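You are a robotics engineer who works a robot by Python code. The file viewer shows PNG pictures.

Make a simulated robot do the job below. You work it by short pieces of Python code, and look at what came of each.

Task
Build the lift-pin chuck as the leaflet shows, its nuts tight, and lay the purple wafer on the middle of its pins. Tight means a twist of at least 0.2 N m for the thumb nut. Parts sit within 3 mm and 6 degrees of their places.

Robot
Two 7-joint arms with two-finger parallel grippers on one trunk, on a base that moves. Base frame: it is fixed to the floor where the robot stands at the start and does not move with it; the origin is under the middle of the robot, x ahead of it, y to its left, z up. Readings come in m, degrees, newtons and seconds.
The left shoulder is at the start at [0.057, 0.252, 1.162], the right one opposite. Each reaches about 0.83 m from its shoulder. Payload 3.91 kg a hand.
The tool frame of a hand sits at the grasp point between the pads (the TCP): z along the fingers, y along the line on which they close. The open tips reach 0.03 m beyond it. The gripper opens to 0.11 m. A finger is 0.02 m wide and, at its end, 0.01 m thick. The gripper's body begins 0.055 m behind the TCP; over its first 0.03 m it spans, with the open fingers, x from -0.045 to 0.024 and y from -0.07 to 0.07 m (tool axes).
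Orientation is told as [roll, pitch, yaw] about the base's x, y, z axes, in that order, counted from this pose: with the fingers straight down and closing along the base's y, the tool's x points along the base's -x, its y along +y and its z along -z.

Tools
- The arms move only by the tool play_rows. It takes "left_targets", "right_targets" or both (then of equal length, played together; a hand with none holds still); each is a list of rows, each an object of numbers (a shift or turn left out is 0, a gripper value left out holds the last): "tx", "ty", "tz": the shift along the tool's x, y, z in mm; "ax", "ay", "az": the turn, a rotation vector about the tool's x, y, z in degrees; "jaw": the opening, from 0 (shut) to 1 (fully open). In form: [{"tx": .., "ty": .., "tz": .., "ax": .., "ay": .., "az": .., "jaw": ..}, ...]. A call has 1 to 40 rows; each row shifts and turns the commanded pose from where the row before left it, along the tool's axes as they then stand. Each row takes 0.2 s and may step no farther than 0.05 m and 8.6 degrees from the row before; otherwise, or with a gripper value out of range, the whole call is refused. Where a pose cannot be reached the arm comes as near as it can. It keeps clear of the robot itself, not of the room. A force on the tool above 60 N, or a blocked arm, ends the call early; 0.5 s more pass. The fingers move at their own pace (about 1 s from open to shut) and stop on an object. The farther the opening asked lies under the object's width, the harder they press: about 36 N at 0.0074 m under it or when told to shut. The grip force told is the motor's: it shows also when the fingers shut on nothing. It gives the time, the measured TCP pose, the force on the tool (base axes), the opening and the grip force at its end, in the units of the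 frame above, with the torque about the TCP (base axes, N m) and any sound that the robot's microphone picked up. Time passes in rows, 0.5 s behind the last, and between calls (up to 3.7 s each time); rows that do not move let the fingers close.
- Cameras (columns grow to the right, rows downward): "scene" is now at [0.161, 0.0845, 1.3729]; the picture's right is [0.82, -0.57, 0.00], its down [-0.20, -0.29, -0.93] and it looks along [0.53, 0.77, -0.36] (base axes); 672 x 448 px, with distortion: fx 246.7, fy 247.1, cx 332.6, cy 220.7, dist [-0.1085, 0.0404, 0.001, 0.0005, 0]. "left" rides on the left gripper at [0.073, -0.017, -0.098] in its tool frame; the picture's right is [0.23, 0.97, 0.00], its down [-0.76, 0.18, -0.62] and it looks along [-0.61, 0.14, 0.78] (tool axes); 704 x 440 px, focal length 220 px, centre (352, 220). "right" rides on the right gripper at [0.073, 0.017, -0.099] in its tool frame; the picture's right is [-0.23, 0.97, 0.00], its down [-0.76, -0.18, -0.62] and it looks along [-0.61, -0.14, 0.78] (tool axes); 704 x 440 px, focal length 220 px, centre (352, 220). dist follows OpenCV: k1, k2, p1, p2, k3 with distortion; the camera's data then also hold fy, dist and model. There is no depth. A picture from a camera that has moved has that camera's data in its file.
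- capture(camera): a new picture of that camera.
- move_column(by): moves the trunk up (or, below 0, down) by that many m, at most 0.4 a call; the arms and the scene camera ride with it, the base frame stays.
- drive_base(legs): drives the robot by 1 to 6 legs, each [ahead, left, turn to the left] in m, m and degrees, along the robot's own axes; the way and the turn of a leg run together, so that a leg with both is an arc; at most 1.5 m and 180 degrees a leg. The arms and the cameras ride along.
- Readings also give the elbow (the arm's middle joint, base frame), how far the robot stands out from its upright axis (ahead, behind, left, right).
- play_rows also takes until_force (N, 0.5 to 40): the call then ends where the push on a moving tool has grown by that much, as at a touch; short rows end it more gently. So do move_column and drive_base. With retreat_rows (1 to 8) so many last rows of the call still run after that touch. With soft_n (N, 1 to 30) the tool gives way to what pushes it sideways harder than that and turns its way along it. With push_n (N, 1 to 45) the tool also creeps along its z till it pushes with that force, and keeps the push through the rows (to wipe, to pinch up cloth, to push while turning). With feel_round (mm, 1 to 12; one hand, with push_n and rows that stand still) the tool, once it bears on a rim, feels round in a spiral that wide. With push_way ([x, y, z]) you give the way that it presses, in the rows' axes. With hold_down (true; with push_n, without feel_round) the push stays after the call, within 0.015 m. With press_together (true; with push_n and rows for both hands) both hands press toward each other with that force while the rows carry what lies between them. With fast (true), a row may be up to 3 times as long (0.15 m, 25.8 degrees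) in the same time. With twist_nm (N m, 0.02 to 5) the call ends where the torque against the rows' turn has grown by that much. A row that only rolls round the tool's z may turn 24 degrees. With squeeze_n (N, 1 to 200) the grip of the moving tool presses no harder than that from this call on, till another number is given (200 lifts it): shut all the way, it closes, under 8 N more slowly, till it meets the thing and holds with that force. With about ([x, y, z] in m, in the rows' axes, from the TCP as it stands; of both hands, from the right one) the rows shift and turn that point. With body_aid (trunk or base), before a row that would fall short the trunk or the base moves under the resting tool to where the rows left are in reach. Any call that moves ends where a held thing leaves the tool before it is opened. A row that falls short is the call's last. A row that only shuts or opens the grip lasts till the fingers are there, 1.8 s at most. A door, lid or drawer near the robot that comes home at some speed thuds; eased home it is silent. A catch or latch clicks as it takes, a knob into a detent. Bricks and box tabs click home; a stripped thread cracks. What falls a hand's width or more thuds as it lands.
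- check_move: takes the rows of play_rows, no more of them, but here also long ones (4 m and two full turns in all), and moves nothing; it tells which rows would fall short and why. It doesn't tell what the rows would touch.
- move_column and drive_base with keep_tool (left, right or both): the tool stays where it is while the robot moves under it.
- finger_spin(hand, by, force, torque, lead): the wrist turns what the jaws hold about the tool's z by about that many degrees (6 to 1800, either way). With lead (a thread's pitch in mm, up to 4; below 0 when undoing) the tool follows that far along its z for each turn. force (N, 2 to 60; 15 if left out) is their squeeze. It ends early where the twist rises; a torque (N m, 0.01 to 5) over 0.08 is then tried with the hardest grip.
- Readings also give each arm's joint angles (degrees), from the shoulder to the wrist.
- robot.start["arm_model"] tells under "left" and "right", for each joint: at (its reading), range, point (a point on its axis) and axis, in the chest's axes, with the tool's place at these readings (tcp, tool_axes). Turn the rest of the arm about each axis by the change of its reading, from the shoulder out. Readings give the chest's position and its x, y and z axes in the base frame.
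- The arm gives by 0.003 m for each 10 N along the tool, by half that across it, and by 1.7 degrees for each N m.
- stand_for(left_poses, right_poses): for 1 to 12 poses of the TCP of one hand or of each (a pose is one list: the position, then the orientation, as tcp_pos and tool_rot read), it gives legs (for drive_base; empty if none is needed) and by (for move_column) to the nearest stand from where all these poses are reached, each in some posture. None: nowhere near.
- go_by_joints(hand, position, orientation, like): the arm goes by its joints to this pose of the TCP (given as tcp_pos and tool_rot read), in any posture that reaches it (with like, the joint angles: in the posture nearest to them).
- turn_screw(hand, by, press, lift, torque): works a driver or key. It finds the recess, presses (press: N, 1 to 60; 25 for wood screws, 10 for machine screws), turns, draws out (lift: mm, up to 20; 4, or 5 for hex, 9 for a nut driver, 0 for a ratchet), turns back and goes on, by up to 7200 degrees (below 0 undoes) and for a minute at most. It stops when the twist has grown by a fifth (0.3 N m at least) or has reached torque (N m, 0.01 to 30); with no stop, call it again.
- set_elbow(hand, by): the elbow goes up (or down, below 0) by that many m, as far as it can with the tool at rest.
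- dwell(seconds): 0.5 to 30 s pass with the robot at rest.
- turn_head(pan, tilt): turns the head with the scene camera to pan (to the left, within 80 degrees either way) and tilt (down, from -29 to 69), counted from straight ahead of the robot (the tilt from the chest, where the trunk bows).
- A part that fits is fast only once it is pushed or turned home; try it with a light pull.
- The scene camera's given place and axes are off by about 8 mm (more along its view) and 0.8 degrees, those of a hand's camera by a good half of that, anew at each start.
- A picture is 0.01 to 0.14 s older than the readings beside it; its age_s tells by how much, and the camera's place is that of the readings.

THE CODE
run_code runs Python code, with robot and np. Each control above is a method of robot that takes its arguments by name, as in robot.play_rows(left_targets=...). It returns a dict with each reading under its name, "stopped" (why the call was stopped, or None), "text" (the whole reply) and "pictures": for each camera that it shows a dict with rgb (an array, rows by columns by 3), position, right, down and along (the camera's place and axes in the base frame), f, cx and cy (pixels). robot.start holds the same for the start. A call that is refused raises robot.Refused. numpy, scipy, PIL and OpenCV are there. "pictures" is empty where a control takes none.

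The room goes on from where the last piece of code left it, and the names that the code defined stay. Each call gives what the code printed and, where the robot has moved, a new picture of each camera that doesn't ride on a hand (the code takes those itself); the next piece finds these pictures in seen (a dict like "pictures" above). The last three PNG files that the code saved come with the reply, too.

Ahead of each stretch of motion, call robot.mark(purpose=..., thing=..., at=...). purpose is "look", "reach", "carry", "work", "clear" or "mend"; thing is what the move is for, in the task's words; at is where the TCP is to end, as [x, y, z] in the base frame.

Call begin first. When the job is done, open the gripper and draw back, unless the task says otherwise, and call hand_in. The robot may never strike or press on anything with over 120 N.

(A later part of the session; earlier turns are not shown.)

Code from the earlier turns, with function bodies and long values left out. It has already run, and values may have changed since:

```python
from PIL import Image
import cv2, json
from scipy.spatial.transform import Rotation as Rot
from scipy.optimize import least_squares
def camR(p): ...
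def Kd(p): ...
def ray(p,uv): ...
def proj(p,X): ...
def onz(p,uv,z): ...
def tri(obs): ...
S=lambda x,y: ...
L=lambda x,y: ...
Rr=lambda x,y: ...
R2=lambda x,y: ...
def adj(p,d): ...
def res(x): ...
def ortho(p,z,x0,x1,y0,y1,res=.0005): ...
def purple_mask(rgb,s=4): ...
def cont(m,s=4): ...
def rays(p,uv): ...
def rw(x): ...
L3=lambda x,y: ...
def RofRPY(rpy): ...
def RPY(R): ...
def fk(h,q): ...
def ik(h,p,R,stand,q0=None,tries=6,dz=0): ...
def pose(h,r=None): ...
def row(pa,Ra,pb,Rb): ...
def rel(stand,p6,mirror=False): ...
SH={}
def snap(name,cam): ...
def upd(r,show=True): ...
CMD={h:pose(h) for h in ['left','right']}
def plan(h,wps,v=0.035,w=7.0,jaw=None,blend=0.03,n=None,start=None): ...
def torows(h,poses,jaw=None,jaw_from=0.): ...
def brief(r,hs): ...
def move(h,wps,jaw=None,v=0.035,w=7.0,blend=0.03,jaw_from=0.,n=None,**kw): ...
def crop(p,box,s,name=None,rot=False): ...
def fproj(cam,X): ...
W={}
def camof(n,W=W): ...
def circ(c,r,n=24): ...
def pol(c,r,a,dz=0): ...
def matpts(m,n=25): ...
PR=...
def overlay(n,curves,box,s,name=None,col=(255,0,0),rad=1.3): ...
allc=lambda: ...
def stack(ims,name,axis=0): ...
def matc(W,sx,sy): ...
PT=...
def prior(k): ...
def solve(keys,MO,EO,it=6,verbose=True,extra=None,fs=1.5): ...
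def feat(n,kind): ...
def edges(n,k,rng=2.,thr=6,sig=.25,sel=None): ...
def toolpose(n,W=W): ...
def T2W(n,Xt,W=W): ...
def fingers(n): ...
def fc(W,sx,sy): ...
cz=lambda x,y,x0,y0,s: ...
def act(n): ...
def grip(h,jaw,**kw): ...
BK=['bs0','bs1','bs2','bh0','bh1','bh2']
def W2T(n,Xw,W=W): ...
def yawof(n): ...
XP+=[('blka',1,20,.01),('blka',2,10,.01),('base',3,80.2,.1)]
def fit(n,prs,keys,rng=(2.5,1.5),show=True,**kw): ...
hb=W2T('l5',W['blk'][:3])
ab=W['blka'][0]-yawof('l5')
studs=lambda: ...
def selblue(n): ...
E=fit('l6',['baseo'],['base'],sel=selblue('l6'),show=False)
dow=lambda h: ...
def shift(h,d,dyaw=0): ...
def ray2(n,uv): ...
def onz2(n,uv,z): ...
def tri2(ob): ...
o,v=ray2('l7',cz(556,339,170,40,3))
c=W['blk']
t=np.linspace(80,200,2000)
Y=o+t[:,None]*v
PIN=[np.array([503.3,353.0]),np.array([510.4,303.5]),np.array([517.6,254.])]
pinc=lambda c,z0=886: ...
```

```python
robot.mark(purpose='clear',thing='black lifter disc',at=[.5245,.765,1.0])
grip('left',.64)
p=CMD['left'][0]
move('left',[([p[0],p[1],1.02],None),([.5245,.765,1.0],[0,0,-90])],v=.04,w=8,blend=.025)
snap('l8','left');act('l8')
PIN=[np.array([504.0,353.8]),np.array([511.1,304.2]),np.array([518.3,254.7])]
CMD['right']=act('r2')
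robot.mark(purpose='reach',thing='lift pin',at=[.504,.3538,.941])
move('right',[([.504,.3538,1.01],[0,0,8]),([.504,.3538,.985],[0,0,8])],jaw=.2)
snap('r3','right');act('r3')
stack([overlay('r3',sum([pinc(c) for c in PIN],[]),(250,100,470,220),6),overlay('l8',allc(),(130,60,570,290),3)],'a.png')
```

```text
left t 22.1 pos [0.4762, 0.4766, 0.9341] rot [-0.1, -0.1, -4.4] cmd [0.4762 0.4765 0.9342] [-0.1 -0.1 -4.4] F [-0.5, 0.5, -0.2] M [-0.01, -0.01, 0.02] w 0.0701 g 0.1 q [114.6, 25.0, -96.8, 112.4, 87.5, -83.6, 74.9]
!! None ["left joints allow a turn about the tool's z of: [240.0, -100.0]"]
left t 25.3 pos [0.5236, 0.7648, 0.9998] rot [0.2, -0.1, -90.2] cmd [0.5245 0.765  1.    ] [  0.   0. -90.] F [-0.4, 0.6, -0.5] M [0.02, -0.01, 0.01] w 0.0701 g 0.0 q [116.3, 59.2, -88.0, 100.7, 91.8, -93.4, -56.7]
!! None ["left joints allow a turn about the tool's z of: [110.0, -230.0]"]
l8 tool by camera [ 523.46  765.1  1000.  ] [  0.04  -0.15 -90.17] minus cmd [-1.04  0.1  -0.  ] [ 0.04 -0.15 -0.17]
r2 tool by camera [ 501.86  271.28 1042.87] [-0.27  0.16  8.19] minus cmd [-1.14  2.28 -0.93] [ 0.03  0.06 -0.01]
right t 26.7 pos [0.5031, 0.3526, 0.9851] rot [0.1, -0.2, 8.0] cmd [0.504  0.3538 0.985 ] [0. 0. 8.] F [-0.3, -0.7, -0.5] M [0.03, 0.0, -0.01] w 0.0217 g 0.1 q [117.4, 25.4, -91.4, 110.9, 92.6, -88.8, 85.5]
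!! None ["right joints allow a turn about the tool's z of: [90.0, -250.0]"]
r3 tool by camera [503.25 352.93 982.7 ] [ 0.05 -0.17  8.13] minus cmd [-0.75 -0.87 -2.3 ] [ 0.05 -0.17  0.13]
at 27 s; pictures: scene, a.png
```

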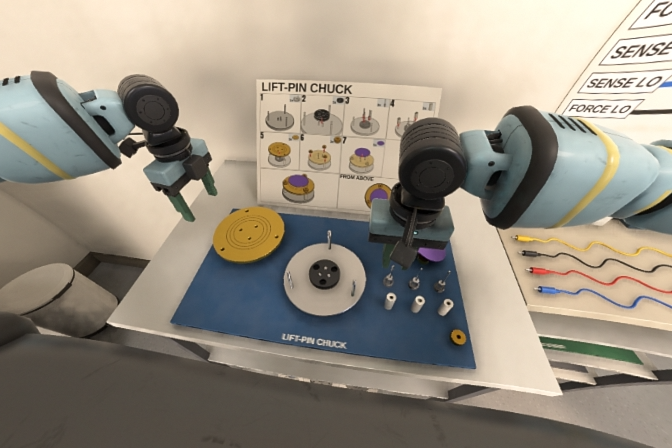

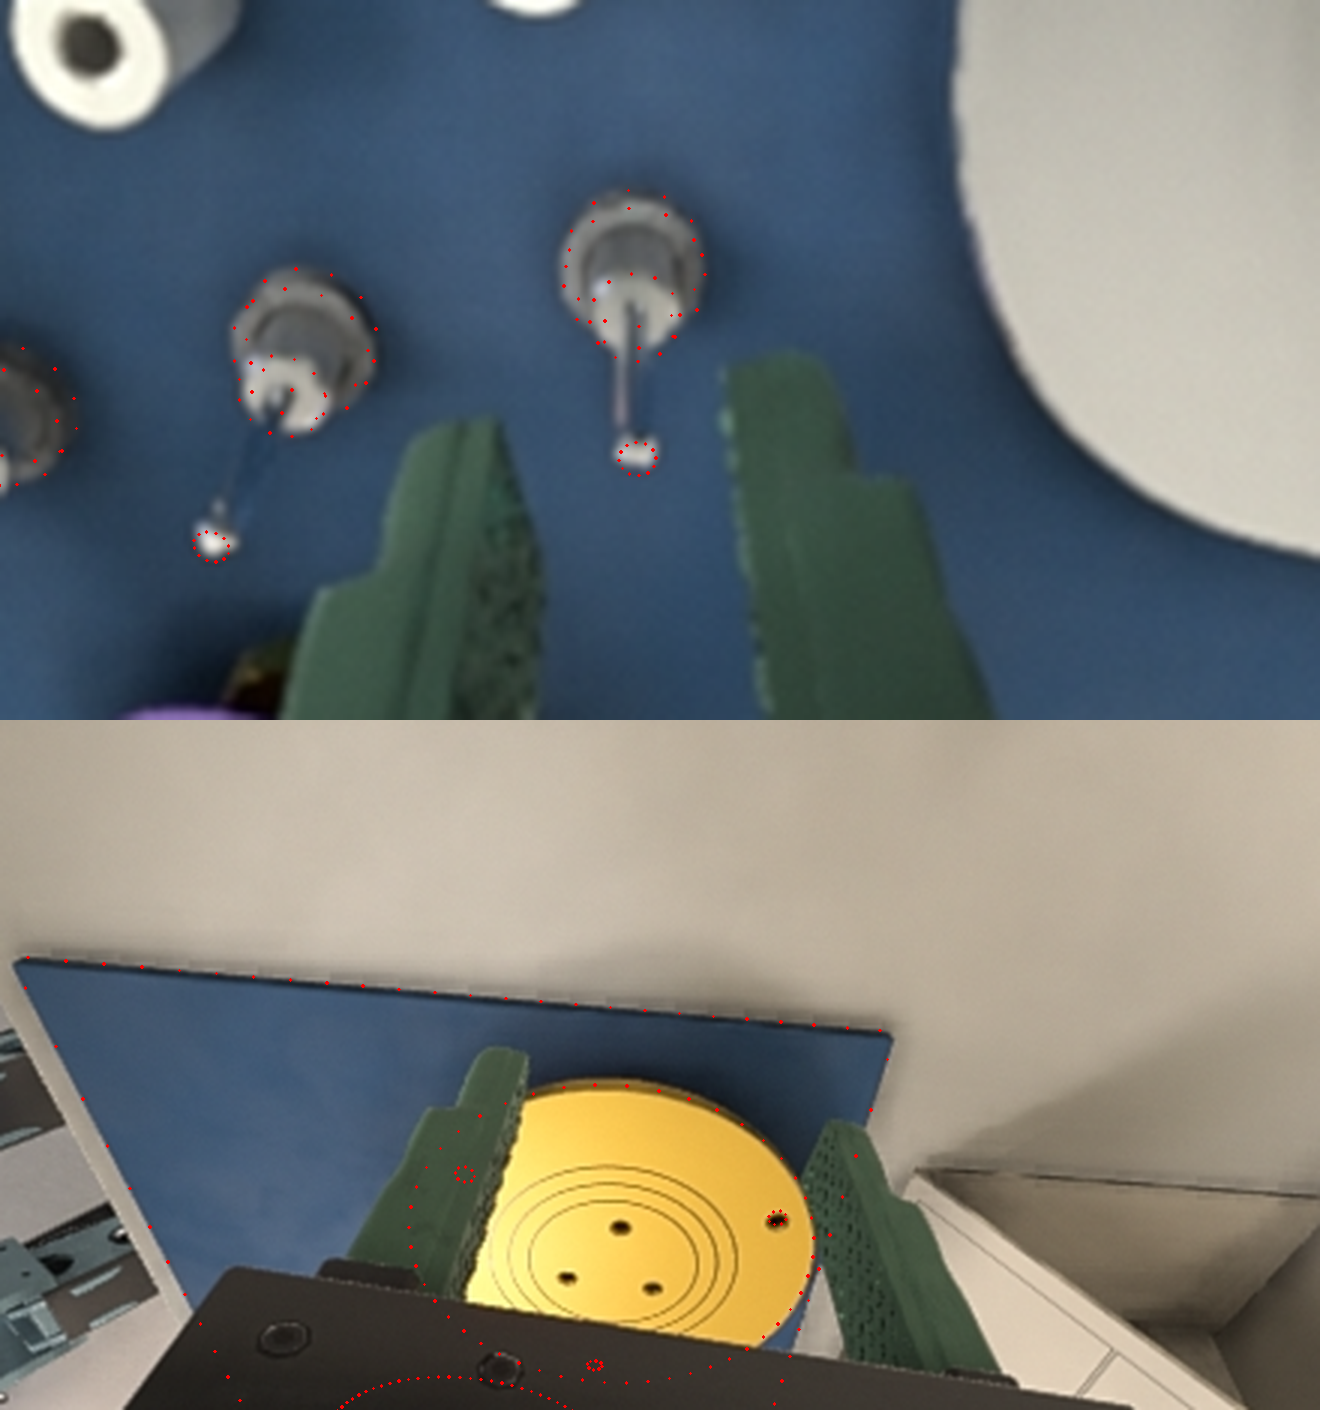

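```python
robot.mark(purpose='reach',thing='lift pin',at=[.504,.3538,.942])
move('right',[shift('right',[.7,.9,-42])],jaw=.15,v=.025)
snap('r4','right');act('r4')
W['pin']=np.array([*PIN[0],886.]);W['pinr']=np.array([5.7,2.,22,62])
PR['pinf']=(lambda W:circ(W['pin']+[0,0,W['pinr'][2]],W['pinr'][0],16),'bright')
PR['pint']=(lambda W:circ(W['pin']+[0,0,W['pinr'][3]],W['pinr'][1],13),'bright')
overlay('r4',pinc(PIN[0]),(310,120,400,240),10,'a.png')
```

```text
right t 27.6 pos [0.5042, 0.3526, 0.9438] rot [0.1, -0.1, 8.0] cmd [0.5047 0.3547 0.943 ] [0. 0. 8.] F [0.0, 0.5, 0.1] M [-0.01, -0.01, 0.01] w 0.017 g 0.0 q [114.6, 25.1, -95.3, 110.4, 88.3, -85.0, 85.4]
!! None ["right joints allow a turn about the tool's z of: [80.0, -250.0]"]
r4 tool by camera [505.36 353.71 942.43] [ 0.02 -0.18  8.01] minus cmd [ 0.66 -0.99 -0.57] [ 0.02 -0.18  0.01]
at 28 s; pictures: scene, a.png
```

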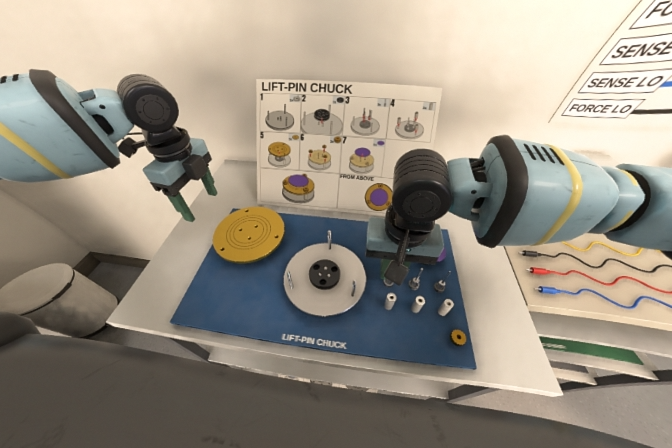

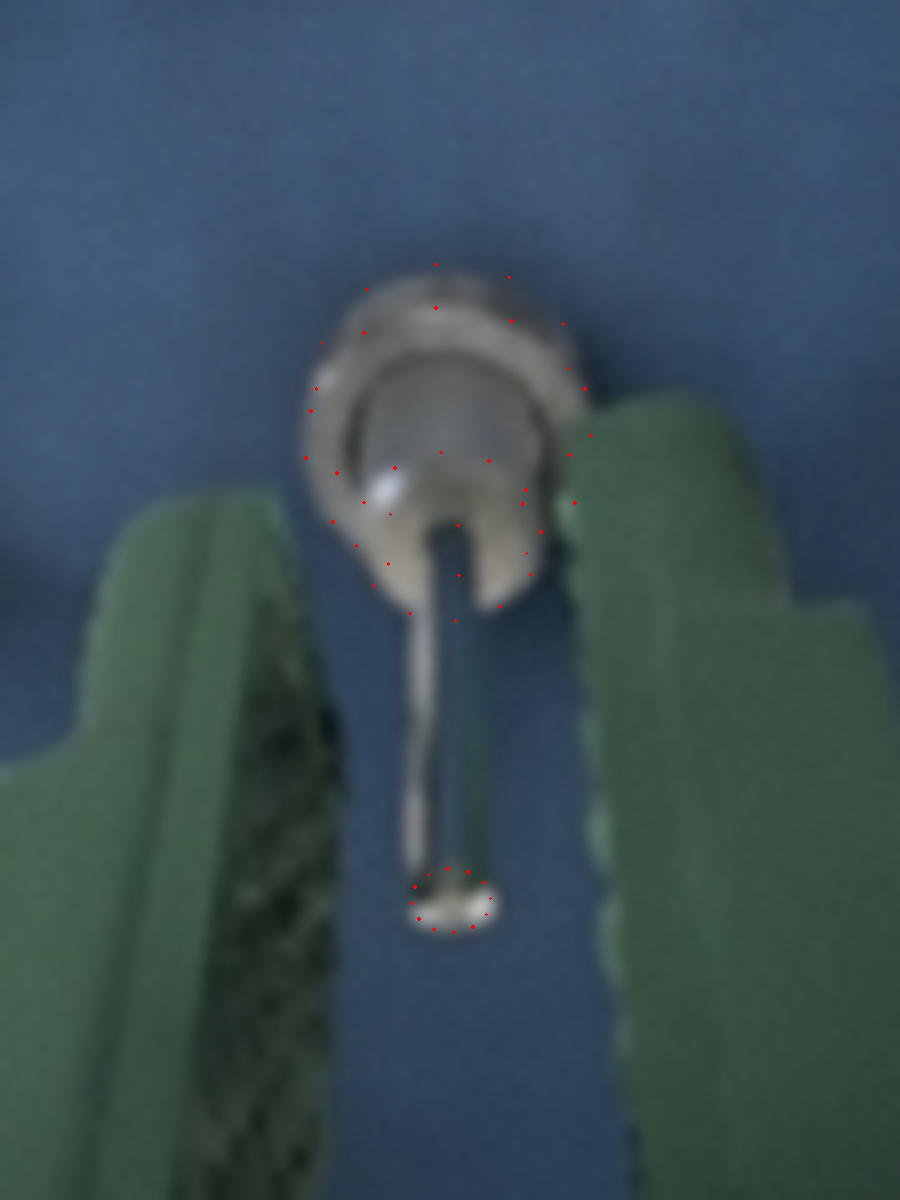

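```python
BC=np.array([476.5,475.8,902.]);BA=8.45
hp=np.array([1.1,0.2,56.4])
grip('right',0,squeeze_n=15)
snap('r5','right')
sock=lambda i:pol(BC,20,BA+60+120*i,12.6)
R=RofRPY([0,0,8]);tgt=(sock(0)+[0,0,7]-R@hp)/1000+[0,.0008,0]
robot.mark(purpose='carry',thing='lift pin',at=list(tgt))
move('right',[shift('right',[0,0,55]),(tgt+[0,0,.02],R),(tgt,R)],v=.028,blend=.025)
def seeblk(n):
    W['blk'][:3]=BC+[0,0,12.6];W['blka'][0]=BA+60
    return
snap('r6','right');act('r6');seeblk('r6')
held=lambda n:[T2W(n,circ(hp-[0,0,dz],6,16)) for dz in (0.5,22)]
stack([overlay('r5',held('r5'),(320,120,390,220),8),overlay('r6',held('r6')+[PR[k][0](W) for k in BK],(280,100,400,200),8)],'a.png',1)
```

```text
right t 28.6 pos [0.5042, 0.3523, 0.9438] rot [0.1, -0.2, 8.0] cmd [0.5047 0.3547 0.943 ] [0. 0. 8.] F [0.3, 0.5, 0.4] M [-0.01, -0.01, -0.01] w 0.0029 g 34.6 q [114.6, 25.2, -95.4, 110.5, 88.3, -84.9, 85.4]
!! None ["right joints allow a turn about the tool's z of: [80.0, -250.0]"]
right t 30.8 pos [0.4834, 0.4931, 0.9796] rot [0.1, -0.2, 8.0] cmd [0.485  0.4952 0.978 ] [0. 0. 8.] F [-0.3, -0.8, 0.1] M [-0.02, -0.02, -0.02] w 0.0033 g 15.2 q [117.3, 1.1, -91.8, 90.3, 92.7, -88.1, 89.2]
!! None ["right joints allow a turn about the tool's z of: [80.0, -260.0]"]
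r6 tool by camera [482.86 493.85 977.92] [ 0.09 -0.19  8.03] minus cmd [-2.1  -1.3  -0.08] [ 0.09 -0.19  0.03]
at 31 s; pictures: scene, a.png
```

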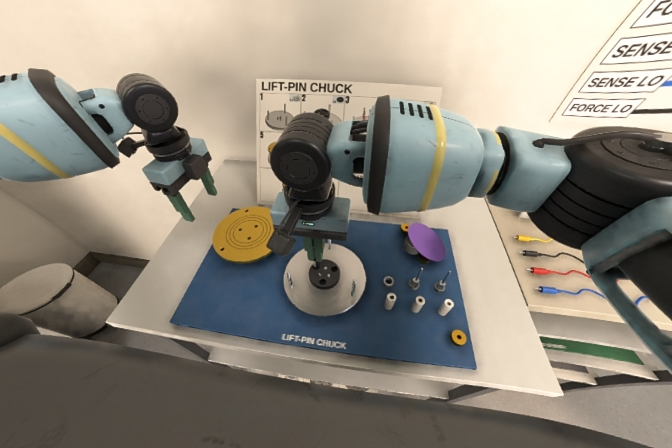

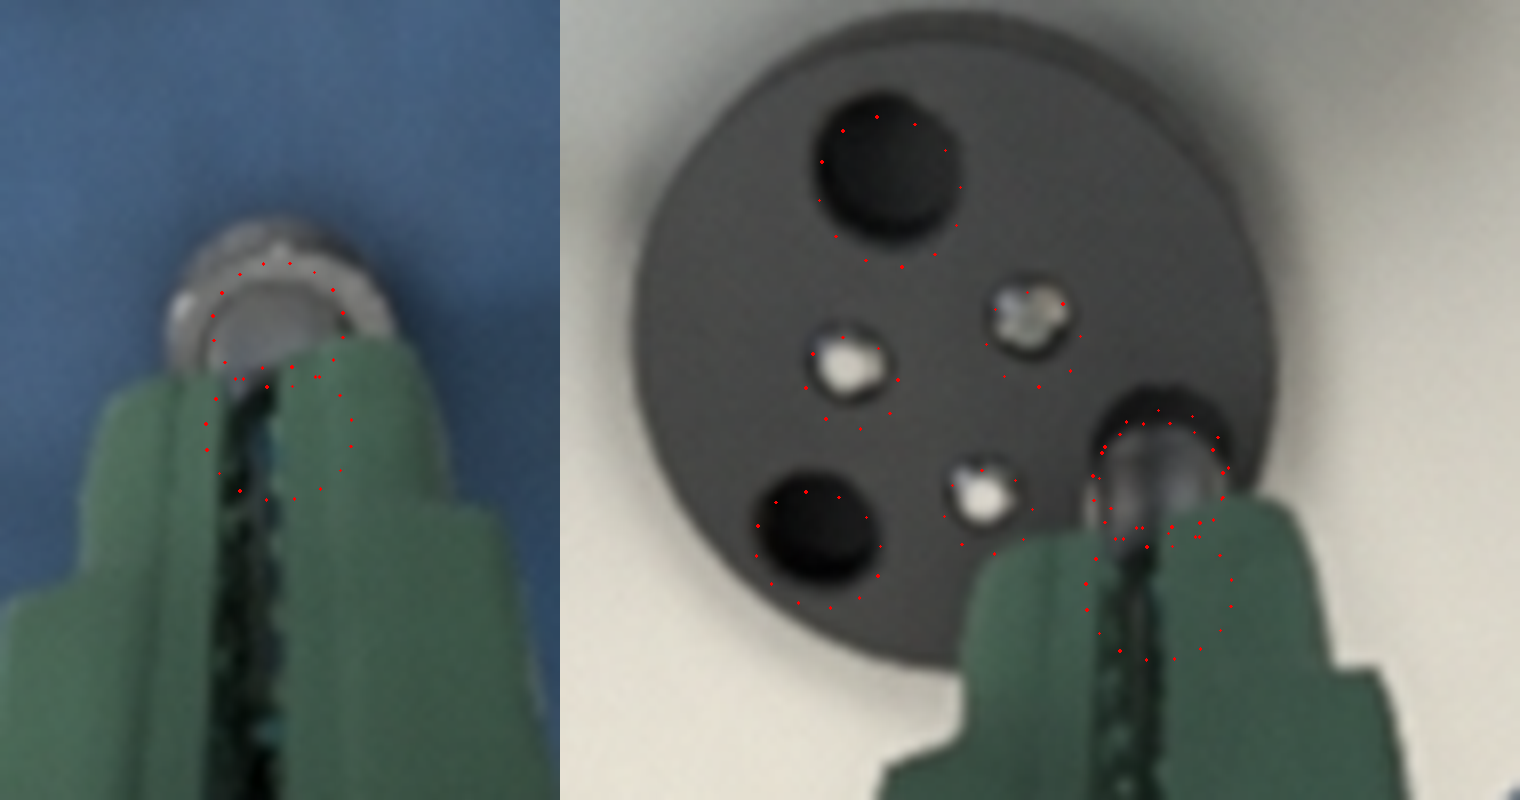

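```python
PR['blko']=(lambda W:circ(W['blk'][:3]-[0,0,.4],29.8,48),'dark')
def farside(n,c,lim=0.):
    o=camof(n)[0]
    return lambda X,uv:(X[:2]-c[:2])@(o[:2]-X[:2])<lim
def fitblk(n,socks,show=True):
    seeblk(n)
    for g in (4.5,2,1.5):
        E=sum([edges(n,'bs%d'%i,g,thr=4) for i in socks],[])
        if g<4:
            rgb=SH[n]['rgb'].astype(int);fs=farside(n,W['blk'])
            def sel(X,uv):
                u,v=int(uv[0]),int(uv[1]);pt=rgb[v-3:v+4,u-3:u+4].reshape(-1,3)
                return fs(X,uv) and not np.any(pt[:,1]>pt[:,0]+14)
            E+=edges(n,'blko',g,thr=10,sel=sel)
        solve(['blk','blka'],[],E,it=4,verbose=show and g<2,extra=lambda W:np.array([(W['blk'][2]-914.6)/1.,(W['blka'][0]-BA-60)/.3]))
    return E
E=fitblk('r6',[1,2])
W['base'][:3]=W['blk'][:3]-[0,0,12.6];fit('r6',['baseo'],['base'],sel=selblue('r6'))
s0=pol(W['blk'],20,W['blka'][0]);print('socket in tool',W2T('r6',s0))
def enh(im,lo=0,hi=140):
    a=np.asarray(im).astype(float);return Image.fromarray(np.clip((a-lo)/(hi-lo)*255,0,255).astype(np.uint8))
stack([enh(overlay('r6',held('r6')+[PR['bs0'][0](W)],(332,140,372,180),20,rad=2)),overlay('r6',[PR[k][0](W) for k in BK[:3]+['blko','base']],(200,40,450,240),4)],'a.png',1)
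```

```text
med|r| {'r6': (0.36, 44)}
blk [474.82 475.79 913.5   30.  ] +- [ 0.14  0.08  0.39 10.  ]
blka [68.63 20.   10.    6.15  4.29] +- [ 0.16  0.01  0.01  0.1  10.  ]
med|r| {'r6': (0.85, 71)}
base [474.99 475.47 901.86  80.  ] +- [0.09 0.06 0.39 0.1 ]
socket in tool [ 0.8779  0.5675 64.4109]
at 31 s; pictures: a.png
```

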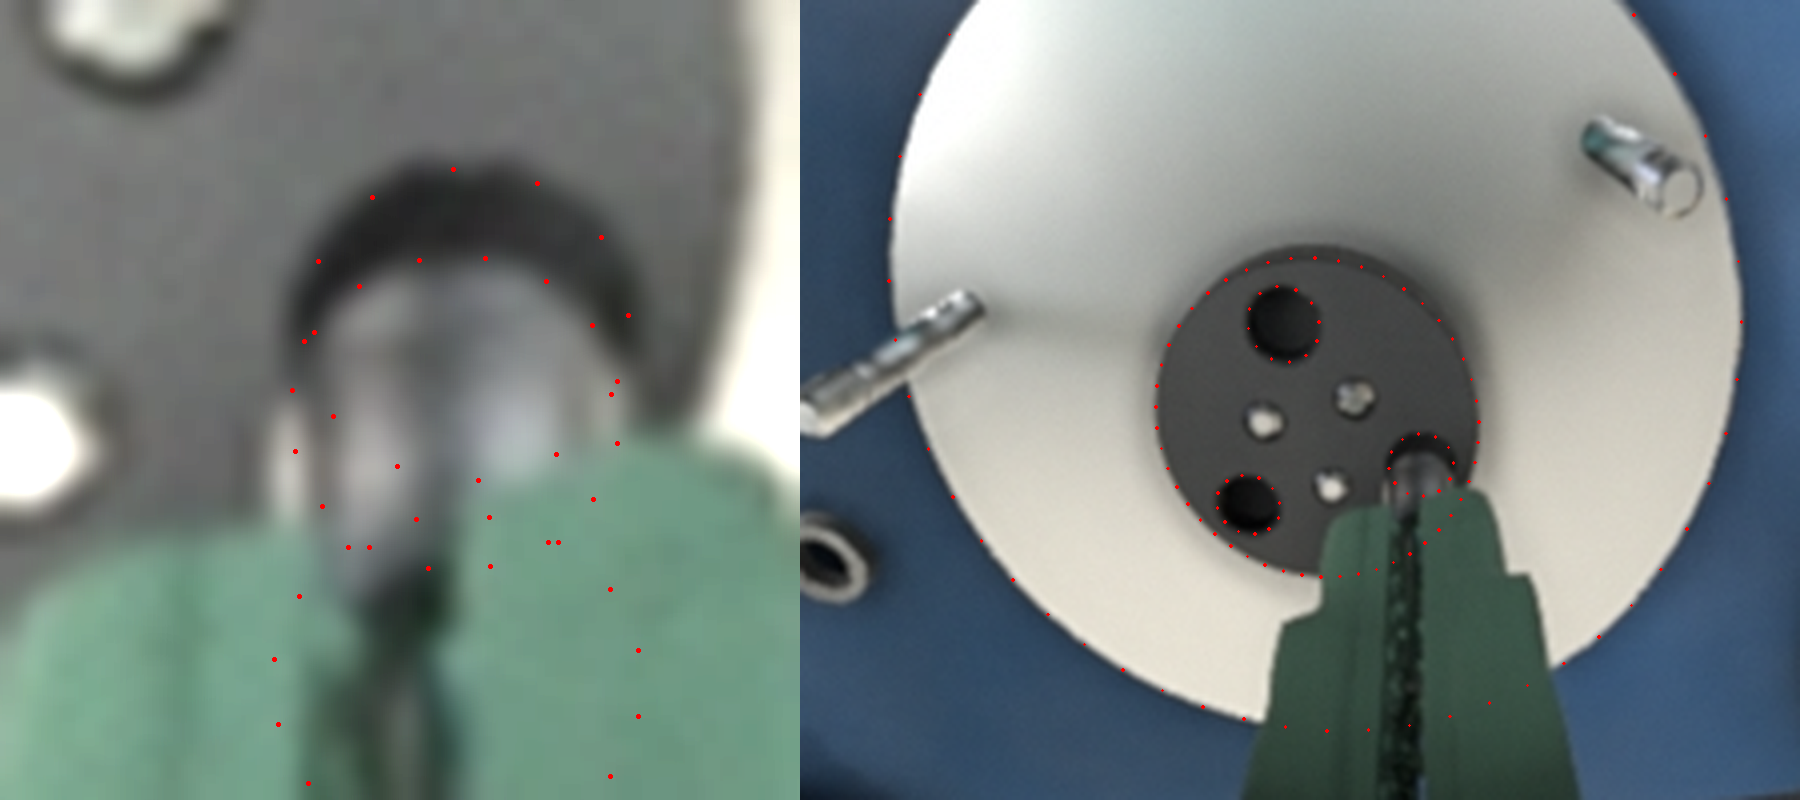

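```python
def move(h,wps,jaw=None,v=0.035,w=7.0,blend=0.03,jaw_from=0.,n=None,**kw):
    ps=plan(h,wps,v,w,blend=blend,n=n);rows=torows(h,ps,jaw,jaw_from)
    r=robot.play_rows(**{h+'_targets':rows},**kw);upd(r,False)
    if not r['stopped']: CMD[h]=ps[-1]
    else:
        a=pose(h)[0];pl=[CMD[h]]+ps;best=None
        for (p0,Ra),(p1,Rb) in zip(pl[:-1],pl[1:]):
            d=p1-p0;t=np.clip((a-p0)@d/(d@d+1e-15),0,1);q=p0+t*d
            if best is None or np.linalg.norm(q-a)<best[0]: best=(np.linalg.norm(q-a),q,Rb)
        CMD[h]=best[1:]
    brief(r,[h]);return r
def brief(r,hs):
    for h in hs:
        print(h,'t',r['t'],'pos',r[h+'_tcp_pos'],r[h+'_tool_rot'],'cmd',np.round(CMD[h][0],4),np.round(RPY(CMD[h][1]),1),'F',r[h+'_wrist_force'],'M',r[h+'_moment'],'w',r[h+'_gripper_width'],'g',r[h+'_grip_force'],'q',[round(x) for x in r[h+'_joint angles']])
    ex=[l for l in r['text'].split('\n') if not l.startswith(('t:','left_','right_','trunk travel','robot x','stands','chest','head pan')) and 'joints allow' not in l]
    if ex or r['stopped']: print('!!',ex or r['stopped'])
robot.mark(purpose='carry',thing='lift pin',at=[.4852,.4955,.961])
move('right',[shift('right',[.15,.35,-4]),shift('right',[.15,.35,-21])],v=.006,blend=.002,until_force=4)
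snap('r7','right');act('r7');fitblk('r7',[1,2]);print('socket in tool',W2T('r7',pol(W['blk'],20,W['blka'][0])))
enh(overlay('r7',[PR['bs0'][0](W)],(322,135,382,185),10)).save('a.png')
```

```text
right t 32.4 pos [0.484, 0.4948, 0.9612] [0.1, -0.2, 8.1] cmd [0.4851 0.4955 0.9612] [0. 0. 8.] F [-0.4, -0.5, -0.3] M [0.02, -0.03, 0.01] w 0.0033 g 15.7 q [116, 1, -94, 90, 92, -86, 89]
!! ["stopped in row 5 (right hand): the force on the tool changed by as much as was asked; the commanded pose now lies on the row's line, as far along as the tool got"]
r7 tool by camera [484.52 495.26 960.57] [ 0.13 -0.17  8.06] minus cmd [-0.6  -0.24 -0.63] [ 0.13 -0.17  0.06]
med|r| {'r7': (0.32, 41)}
blk [475.92 476.67 913.82  30.  ] +- [ 0.13  0.09  0.35 10.  ]
blka [68.34 20.   10.    6.23  4.29] +- [ 0.15  0.01  0.01  0.09 10.  ]
socket in tool [ 1.3386  0.0567 46.7518]
at 32 s; pictures: scene, a.png
```

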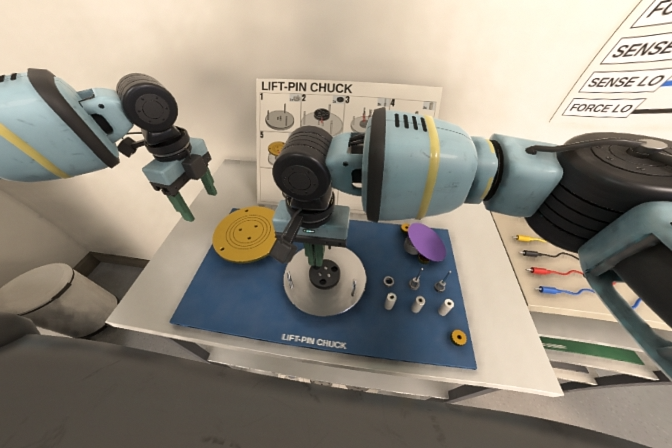

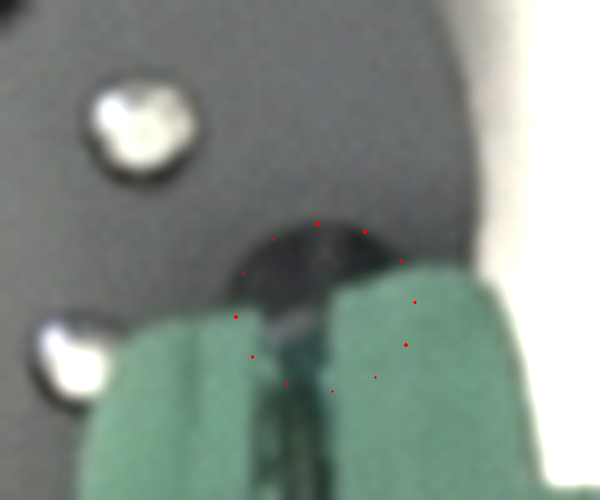

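```python
def topin(i,n):
    t=np.r_[PIN[i]+[-.1,1.0],943]/1000
    robot.mark(purpose='clear',thing='lift pin',at=list(CMD['right'][0]+[0,0,.05]))
    grip('right',.16)
    robot.mark(purpose='reach',thing='lift pin',at=list(t))
    p=CMD['right'][0]
    move('right',[([p[0],p[1],1.025],None),([t[0],t[1],1.012],[0,0,8]),(t+[0,0,.03],None),(t,None)],v=.028,blend=.02)
    snap(n,'right');act(n)
topin(1,'r8')
hp=np.array([0.3,0.1,56.4])
pint=lambda n,hp:[T2W(n,circ(hp-[0,0,dz],r,16)) for dz,r in[(8,10),(22,6),(62,2)]]
stack([overlay('r4',pint('r4',np.array([1.1,.2,56.4])),(320,135,390,225),10),overlay('r8',pint('r8',hp),(320,135,390,225),10)],'a.png',1)
```

```text
right t 33.0 pos [0.484, 0.4947, 0.9611] [0.1, -0.2, 8.1] cmd [0.4851 0.4955 0.9612] [0. 0. 8.] F [-1.0, -0.2, -0.3] M [-0.03, 0.0, 0.0] w 0.0179 g 0.1 q [116, 1, -94, 90, 92, -86, 89]
right t 36.1 pos [0.5089, 0.3033, 0.945] [0.1, -0.2, 8.1] cmd [0.511  0.3052 0.943 ] [0. 0. 8.] F [-0.5, 0.5, -0.2] M [-0.03, 0.0, 0.0] w 0.0179 g 0.1 q [114, 34, -94, 116, 87, -86, 82]
r8 tool by camera [508.97 303.71 943.99] [ 0.08 -0.24  8.22] minus cmd [-2.03 -1.49  0.99] [ 0.08 -0.24  0.22]
at 36 s; pictures: scene, a.png
```

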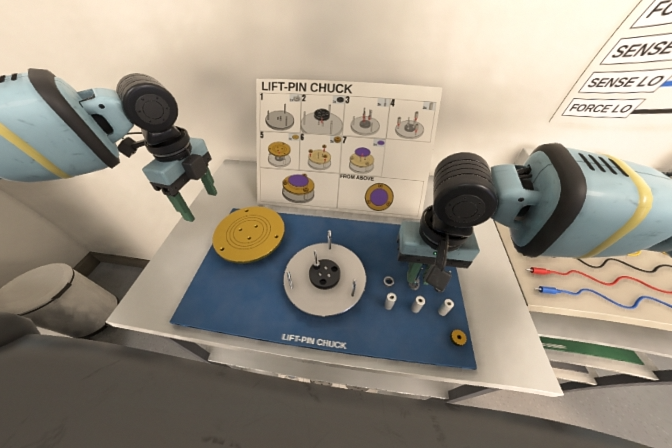

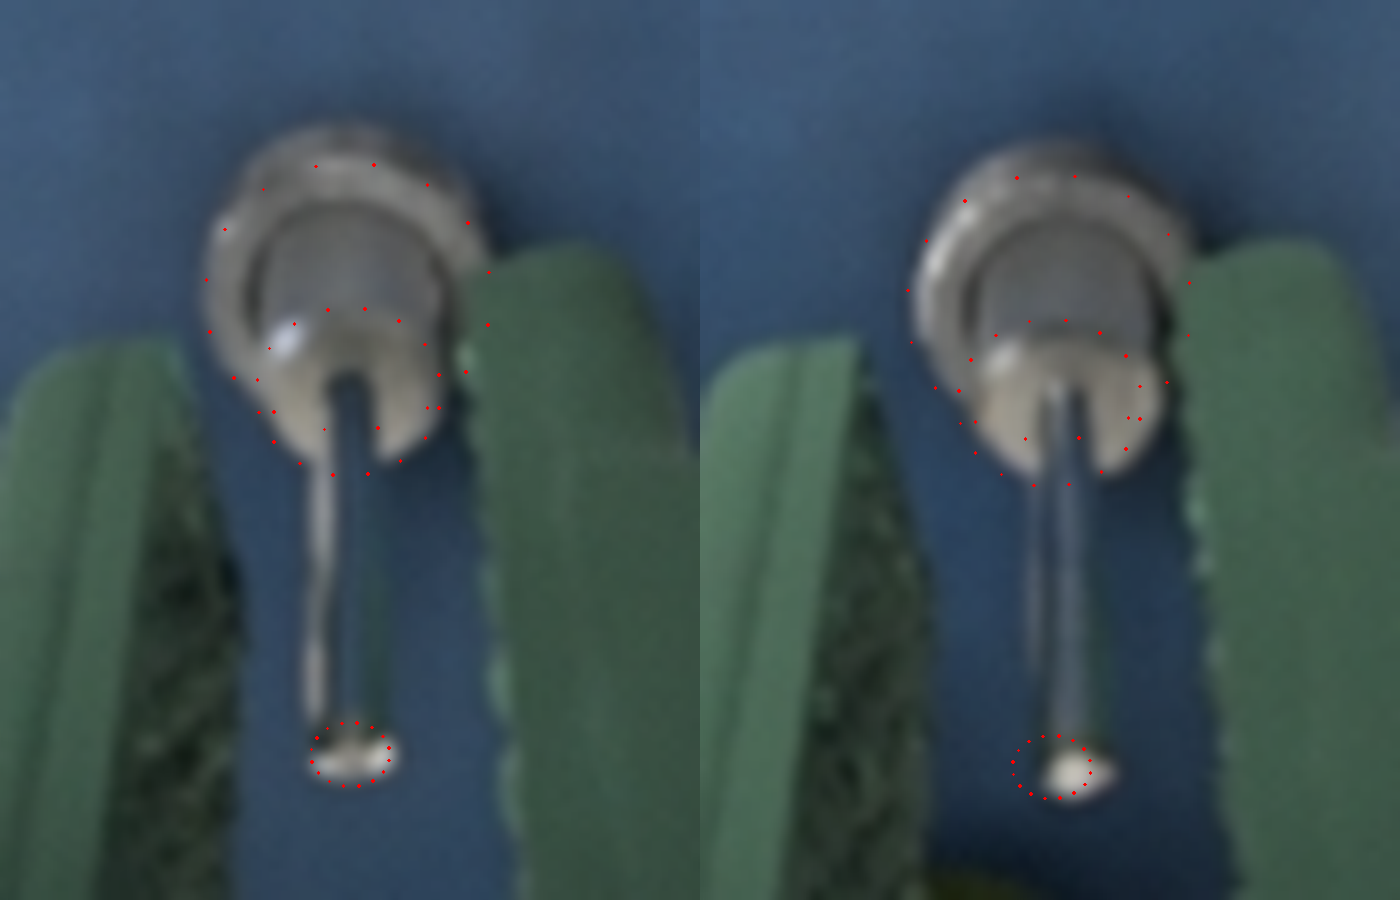

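```python
def pincarry(i,n,others):
    grip('right',0,squeeze_n=15)
    R=RofRPY([0,0,8]);tgt=(sock(i)+[0,1.0,6]-R@hp)/1000
    robot.mark(purpose='carry',thing='lift pin',at=list(tgt))
    move('right',[shift('right',[0,0,lift]),(tgt+[0,0,(lift-35)/1000],R),(tgt,R)],v=.028,blend=.025)
    snap(n,'right');act(n);fitblk(n,others)
    print('socket in tool',W2T(n,pol(W['blk'],20,W['blka'][0]+120*i)))
    stack([enh(overlay(n,held(n)+[PR['bs%d'%i][0](W)],(332,140,372,180),16,rad=2)),overlay(n,[PR[k][0](W) for k in BK[:3]+['blko']],(290,100,430,228),5)],'a.png',1)
hp=np.array([-0.3,0.05,57.]);lift=55
pincarry(2,'r9',[1])
```

```text
right t 37.0 pos [0.509, 0.3033, 0.9448] [0.1, -0.2, 8.1] cmd [0.511  0.3052 0.943 ] [0. 0. 8.] F [-0.5, 0.4, -0.6] M [0.02, 0.02, -0.03] w 0.0031 g 36.0 q [114, 34, -94, 116, 87, -86, 82]
right t 39.4 pos [0.488, 0.4602, 0.9776] [0.1, -0.2, 8.1] cmd [0.4886 0.461  0.9776] [0. 0. 8.] F [-0.3, -0.4, 0.0] M [0.02, -0.04, -0.02] w 0.0029 g 16.3 q [117, 7, -92, 97, 92, -88, 89]
r9 tool by camera [489.1  459.6  977.62] [ 0.21 -0.22  8.13] minus cmd [ 0.45 -1.45  0.02] [ 0.21 -0.22  0.13]
med|r| {'r9': (0.33, 36)}
blk [476.49 476.74 915.36  30.  ] +- [ 0.14  0.06  0.5  10.  ]
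blka [68.34 20.   10.    6.29  4.29] +- [ 0.19  0.01  0.01  0.12 10.  ]
socket in tool [ 0.2375  1.2439 62.2625]
at 39 s; pictures: scene, a.png
```

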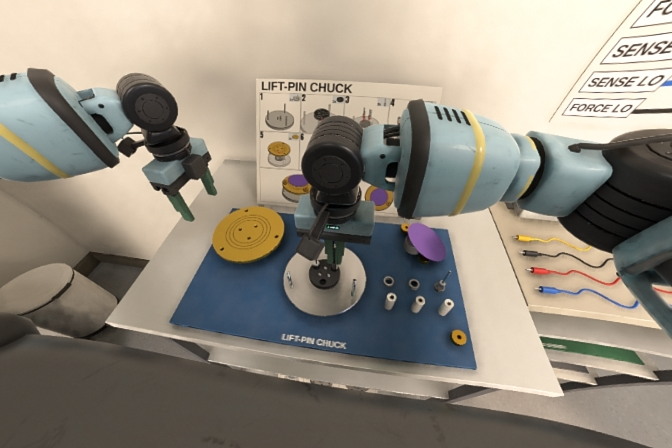

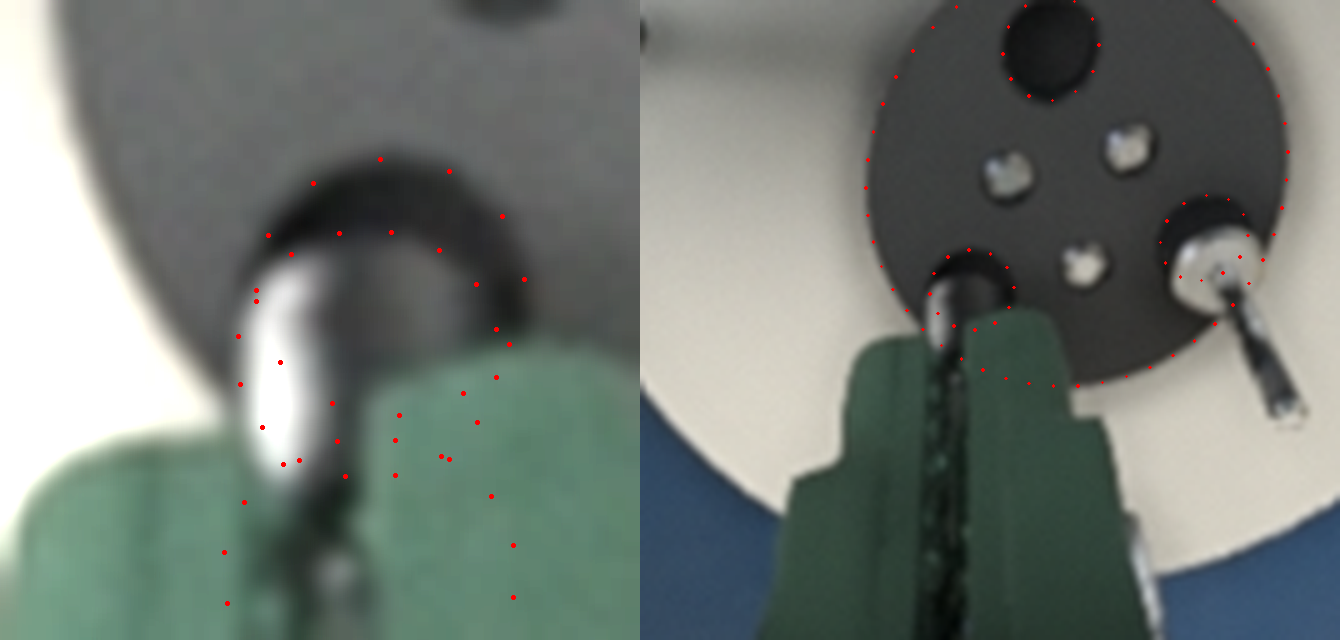

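```python
def tshift(h,dx,dy,dz,dyaw=0):
    R=CMD[h][1];return shift(h,R@np.array([dx,dy,dz]),dyaw)
def pinin(i,dx,dy,n,others):
    robot.mark(purpose='carry',thing='lift pin',at=list(tshift('right',dx,dy,16)[0]))
    move('right',[tshift('right',dx,dy,2),tshift('right',dx,dy,20)],v=.005,blend=.001,until_force=4)
    snap(n,'right');act(n);fitblk(n,others);print('socket in tool',W2T(n,pol(W['blk'],20,W['blka'][0]+120*i)))
pinin(2,.7,1.15,'r10',[1])
```

```text
right t 40.8 pos [0.4881, 0.4607, 0.9701] [0.1, -0.2, 8.1] cmd [0.4878 0.4621 0.9701] [0. 0. 8.] F [-1.0, -0.2, -0.6] M [-0.01, 0.01, 0.02] w 0.0029 g 15.5 q [116, 7, -92, 96, 91, -88, 90]
!! ["stopped in row 4 (right hand): the force on the tool changed by as much as was asked; the commanded pose now lies on the row's line, as far along as the tool got"]
r10 tool by camera [488.95 460.61 969.1 ] [ 0.07 -0.17  8.17] minus cmd [ 1.16 -1.47 -1.  ] [ 0.07 -0.17  0.17]
med|r| {'r10': (0.52, 32)}
blk [476.87 475.96 913.93  30.  ] +- [ 0.13  0.06  0.47 10.  ]
blka [68.77 20.   10.    6.44  4.29] +- [ 0.2   0.01  0.01  0.12 10.  ]
socket in tool [-0.2389 -0.3711 55.1675]
at 41 s; pictures: scene
```

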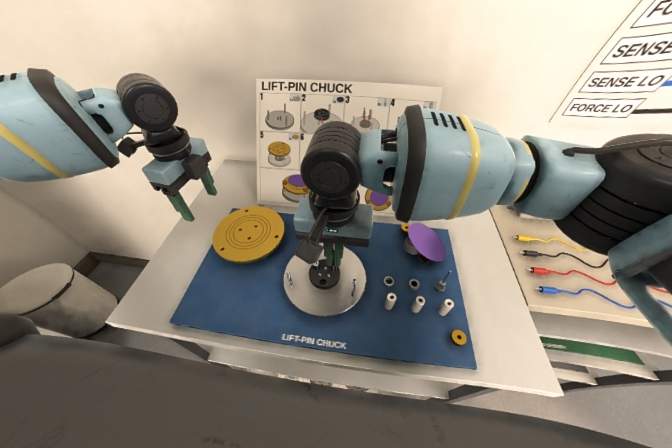

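```python
def avgsnap(n,cam,k=6):
    p=snap(n,cam);a=[p['rgb'].astype(float)]+[robot.capture(camera=cam)['pictures'][cam]['rgb'].astype(float) for _ in range(k-1)]
    p['rgb']=np.round(np.mean(a,0)).astype(np.uint8);return p
avgsnap('r10b','right');print(SH['r10b']['st']['t']);fitblk('r10b',[1]);print(W2T('r10b',pol(W['blk'],20,W['blka'][0]+240)))
W['base'][:3]=W['blk'][:3]-[0,0,12.6];fit('r10b',['baseo'],['base'],sel=selblue('r10b'))
stack([enh(overlay('r10b',[PR['bs2'][0](W)],(332,140,372,180),16,rad=2)),enh(overlay('r10b',held('r10b'),(332,140,372,180),16,rad=2))],'a.png',1)
```

```text
40.8
med|r| {'r10b': (0.49, 32)}
blk [476.87 475.96 913.93  30.  ] +- [ 0.13  0.06  0.47 10.  ]
blka [68.78 20.   10.    6.43  4.29] +- [ 0.2   0.01  0.01  0.12 10.  ]
[-0.2399 -0.3729 55.1663]
med|r| {'r10b': (0.6, 61)}
base [477.52 475.43 900.84  80.  ] +- [0.08 0.04 0.34 0.1 ]
at 41 s; pictures: a.png
```

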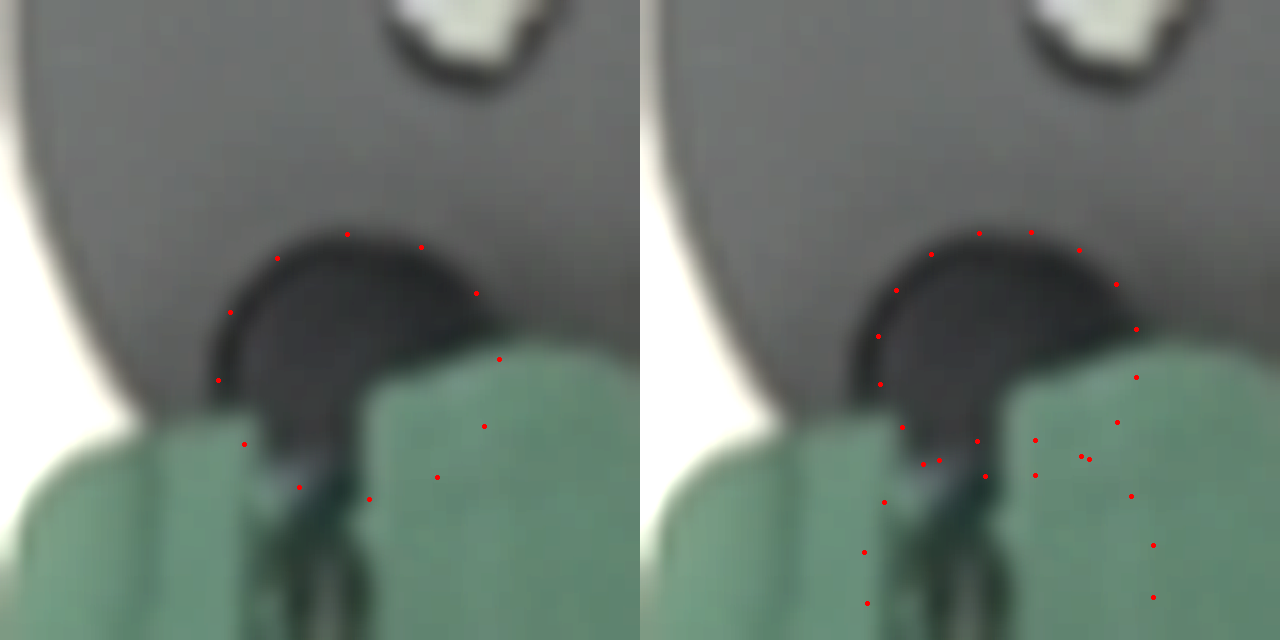

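```python
move('right',[tshift('right',.1,-.55,0.5),tshift('right',.1,-.55,13)],v=.004,blend=.0005,until_force=5)
snap('r11','right');act('r11');fitblk('r11',[1]);print('socket in tool',W2T('r11',pol(W['blk'],20,W['blka'][0]+240)))
```

```text
right t 42.4 pos [0.4879, 0.4612, 0.9634] [0.1, -0.2, 8.1] cmd [0.4878 0.4615 0.9634] [0. 0. 8.] F [-0.6, 0.1, 0.1] M [0.02, -0.04, -0.01] w 0.0031 g 16.1 q [116, 7, -92, 96, 91, -88, 90]
!! ["stopped in row 5 (right hand): the force on the tool changed by as much as was asked; the commanded pose now lies on the row's line, as far along as the tool got"]
r11 tool by camera [487.12 458.78 961.95] [ 0.1  -0.22  8.1 ] minus cmd [-0.65 -2.75 -1.45] [ 0.1  -0.22  0.1 ]
med|r| {'r11': (0.45, 32)}
blk [475.02 474.62 914.3   30.  ] +- [ 0.14  0.06  0.46 10.  ]
blka [68.6  20.   10.    6.2   4.29] +- [ 0.2   0.01  0.01  0.12 10.  ]
socket in tool [-0.2186  0.0599 47.66  ]
at 42 s; pictures: scene
```

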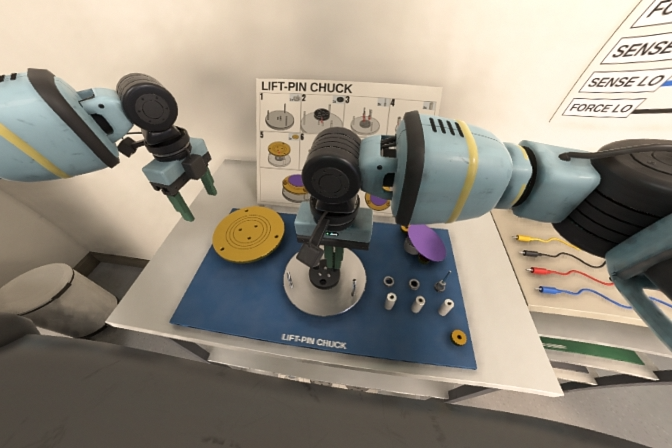

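```python
PIN[2]=PIN[2]+[.3,1.0]
topin(2,'r12')
hp=np.array([0,0.05,57.])
stack([overlay('r8',pint('r8',np.array([-.3,1.0,57])),(320,135,390,225),8),overlay('r12',pint('r12',hp),(320,135,390,225),8)],'a.png',1)
```

```text
right t 43.0 pos [0.4878, 0.4611, 0.9634] [0.1, -0.2, 8.1] cmd [0.4878 0.4615 0.9634] [0. 0. 8.] F [0.7, 0.1, 0.6] M [-0.01, 0.03, 0.0] w 0.0172 g 0.0 q [116, 7, -92, 97, 91, -88, 90]
right t 46.2 pos [0.5174, 0.2548, 0.9442] [0.1, -0.2, 8.1] cmd [0.5185 0.2567 0.943 ] [0. 0. 8.] F [0.2, 0.8, -0.1] M [-0.03, 0.0, 0.0] w 0.0172 g 0.1 q [112, 42, -92, 118, 86, -88, 76]
r12 tool by camera [517.91 255.64 942.46] [ 0.14 -0.16  8.18] minus cmd [-0.59 -1.06 -0.54] [ 0.14 -0.16  0.18]
at 46 s; pictures: scene, a.png
```

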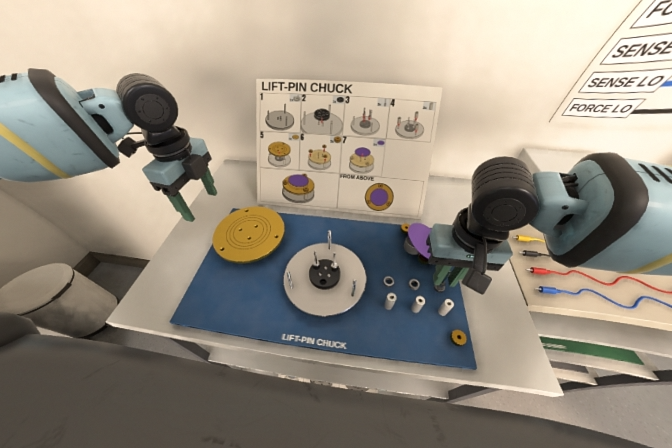

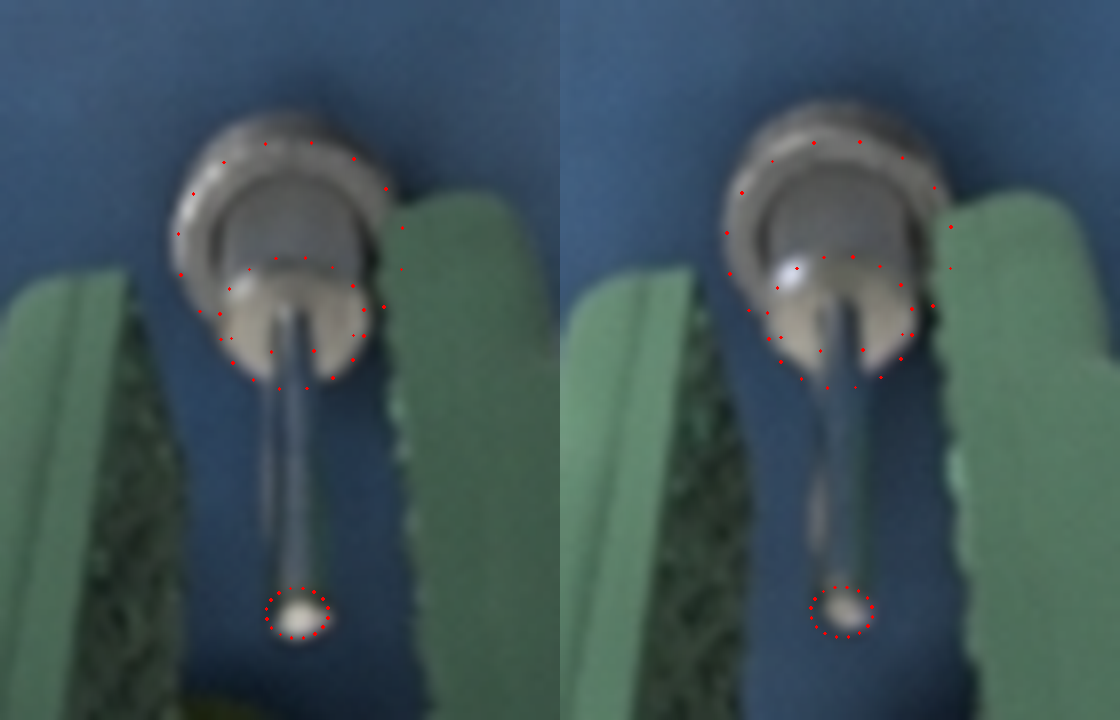

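```python
PR['blkb']=(lambda W:circ(W['blk'][:3]-[0,0,11.3],29.8,48),'dark')
def nogreen(n,uv,r=3):
    rgb=SH[n]['rgb'].astype(int);u,v=int(uv[0]),int(uv[1]);pt=rgb[v-r:v+r+1,u-r:u+r+1].reshape(-1,3)
    return not np.any((pt[:,1]>pt[:,0]+14)&(pt[:,1]>pt[:,2]+3))
def fitblk2(n,socks,part=None):
    seeblk(n)
    for g in (4.5,2,1.5):
        fs=farside(n,W['blk'])
        E=sum([edges(n,'bs%d'%i,g,thr=4) for i in socks],[])
        E+=edges(n,'blko',g,thr=10,sel=lambda X,uv:fs(X,uv) and nogreen(n,uv))+edges(n,'blkb',g,thr=8,sel=lambda X,uv:not fs(X,uv) and nogreen(n,uv))
        solve(['blk','blka'],[],E,it=4,verbose=False,extra=lambda W:np.array([(W['blk'][2]-914.6)/1.5,(W['blka'][0]-BA-60.1)/.15,(W['blka'][3]-6.25)/.05]))
    return E
for n,i in [('r7',0),('r9',2),('r10',2),('r11',2)]:
    fitblk2(n,[]);print(n,W2T(n,pol(W['blk'],20,W['blka'][0]+120*i)))
hp=np.array([0.55,0.05,56.8]);BC=np.array([476.1,476.1,902.])
grip('right',0,squeeze_n=15)
R=RofRPY([0,0,8]);tgt=(sock(1)+[0,1.0,6]-R@hp)/1000
robot.mark(purpose='carry',thing='lift pin',at=list(tgt))
move('right',[shift('right',[0,0,70]),(tgt+[0,0,.035],R),(tgt,R)],v=.028,blend=.025)
n='r13';snap(n,'right');act(n);fitblk2(n,[]);print('socket in tool',W2T(n,pol(W['blk'],20,W['blka'][0]+120)))
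stack([enh(overlay(n,held(n)+[PR['bs1'][0](W)],(332,140,372,180),16,rad=2)),overlay(n,[PR[k][0](W) for k in BK[:3]+['blko','blkb']],(290,130,430,258),5)],'a.png',1)
```

```text
r7 [ 1.2911  0.0833 46.8743]
r9 [ 0.1278  1.2632 62.3175]
r10 [-0.2058 -0.4029 55.383 ]
r11 [-0.3389  0.065  47.9771]
right t 47.1 pos [0.5174, 0.2537, 0.9447] [0.2, -0.3, 8.1] cmd [0.5185 0.2567 0.943 ] [0. 0. 8.] F [-0.4, 0.3, -1.1] M [0.01, -0.05, -0.01] w 0.0026 g 35.7 q [112, 43, -92, 119, 86, -88, 76]
right t 50.1 pos [0.4566, 0.4735, 0.9789] [0.0, -0.2, 8.0] cmd [0.4569 0.4742 0.9774] [0. 0. 8.] F [0.4, 0.3, 0.0] M [-0.01, 0.01, 0.0] w 0.0031 g 15.8 q [116, 4, -90, 99, 92, -89, 95]
r13 tool by camera [457.05 473.92 976.84] [-0.05 -0.1   8.11] minus cmd [ 0.18 -0.27 -0.56] [-0.05 -0.1   0.11]
socket in tool [ 0.8263 -0.1861 63.852 ]
at 50 s; pictures: scene, a.png
```

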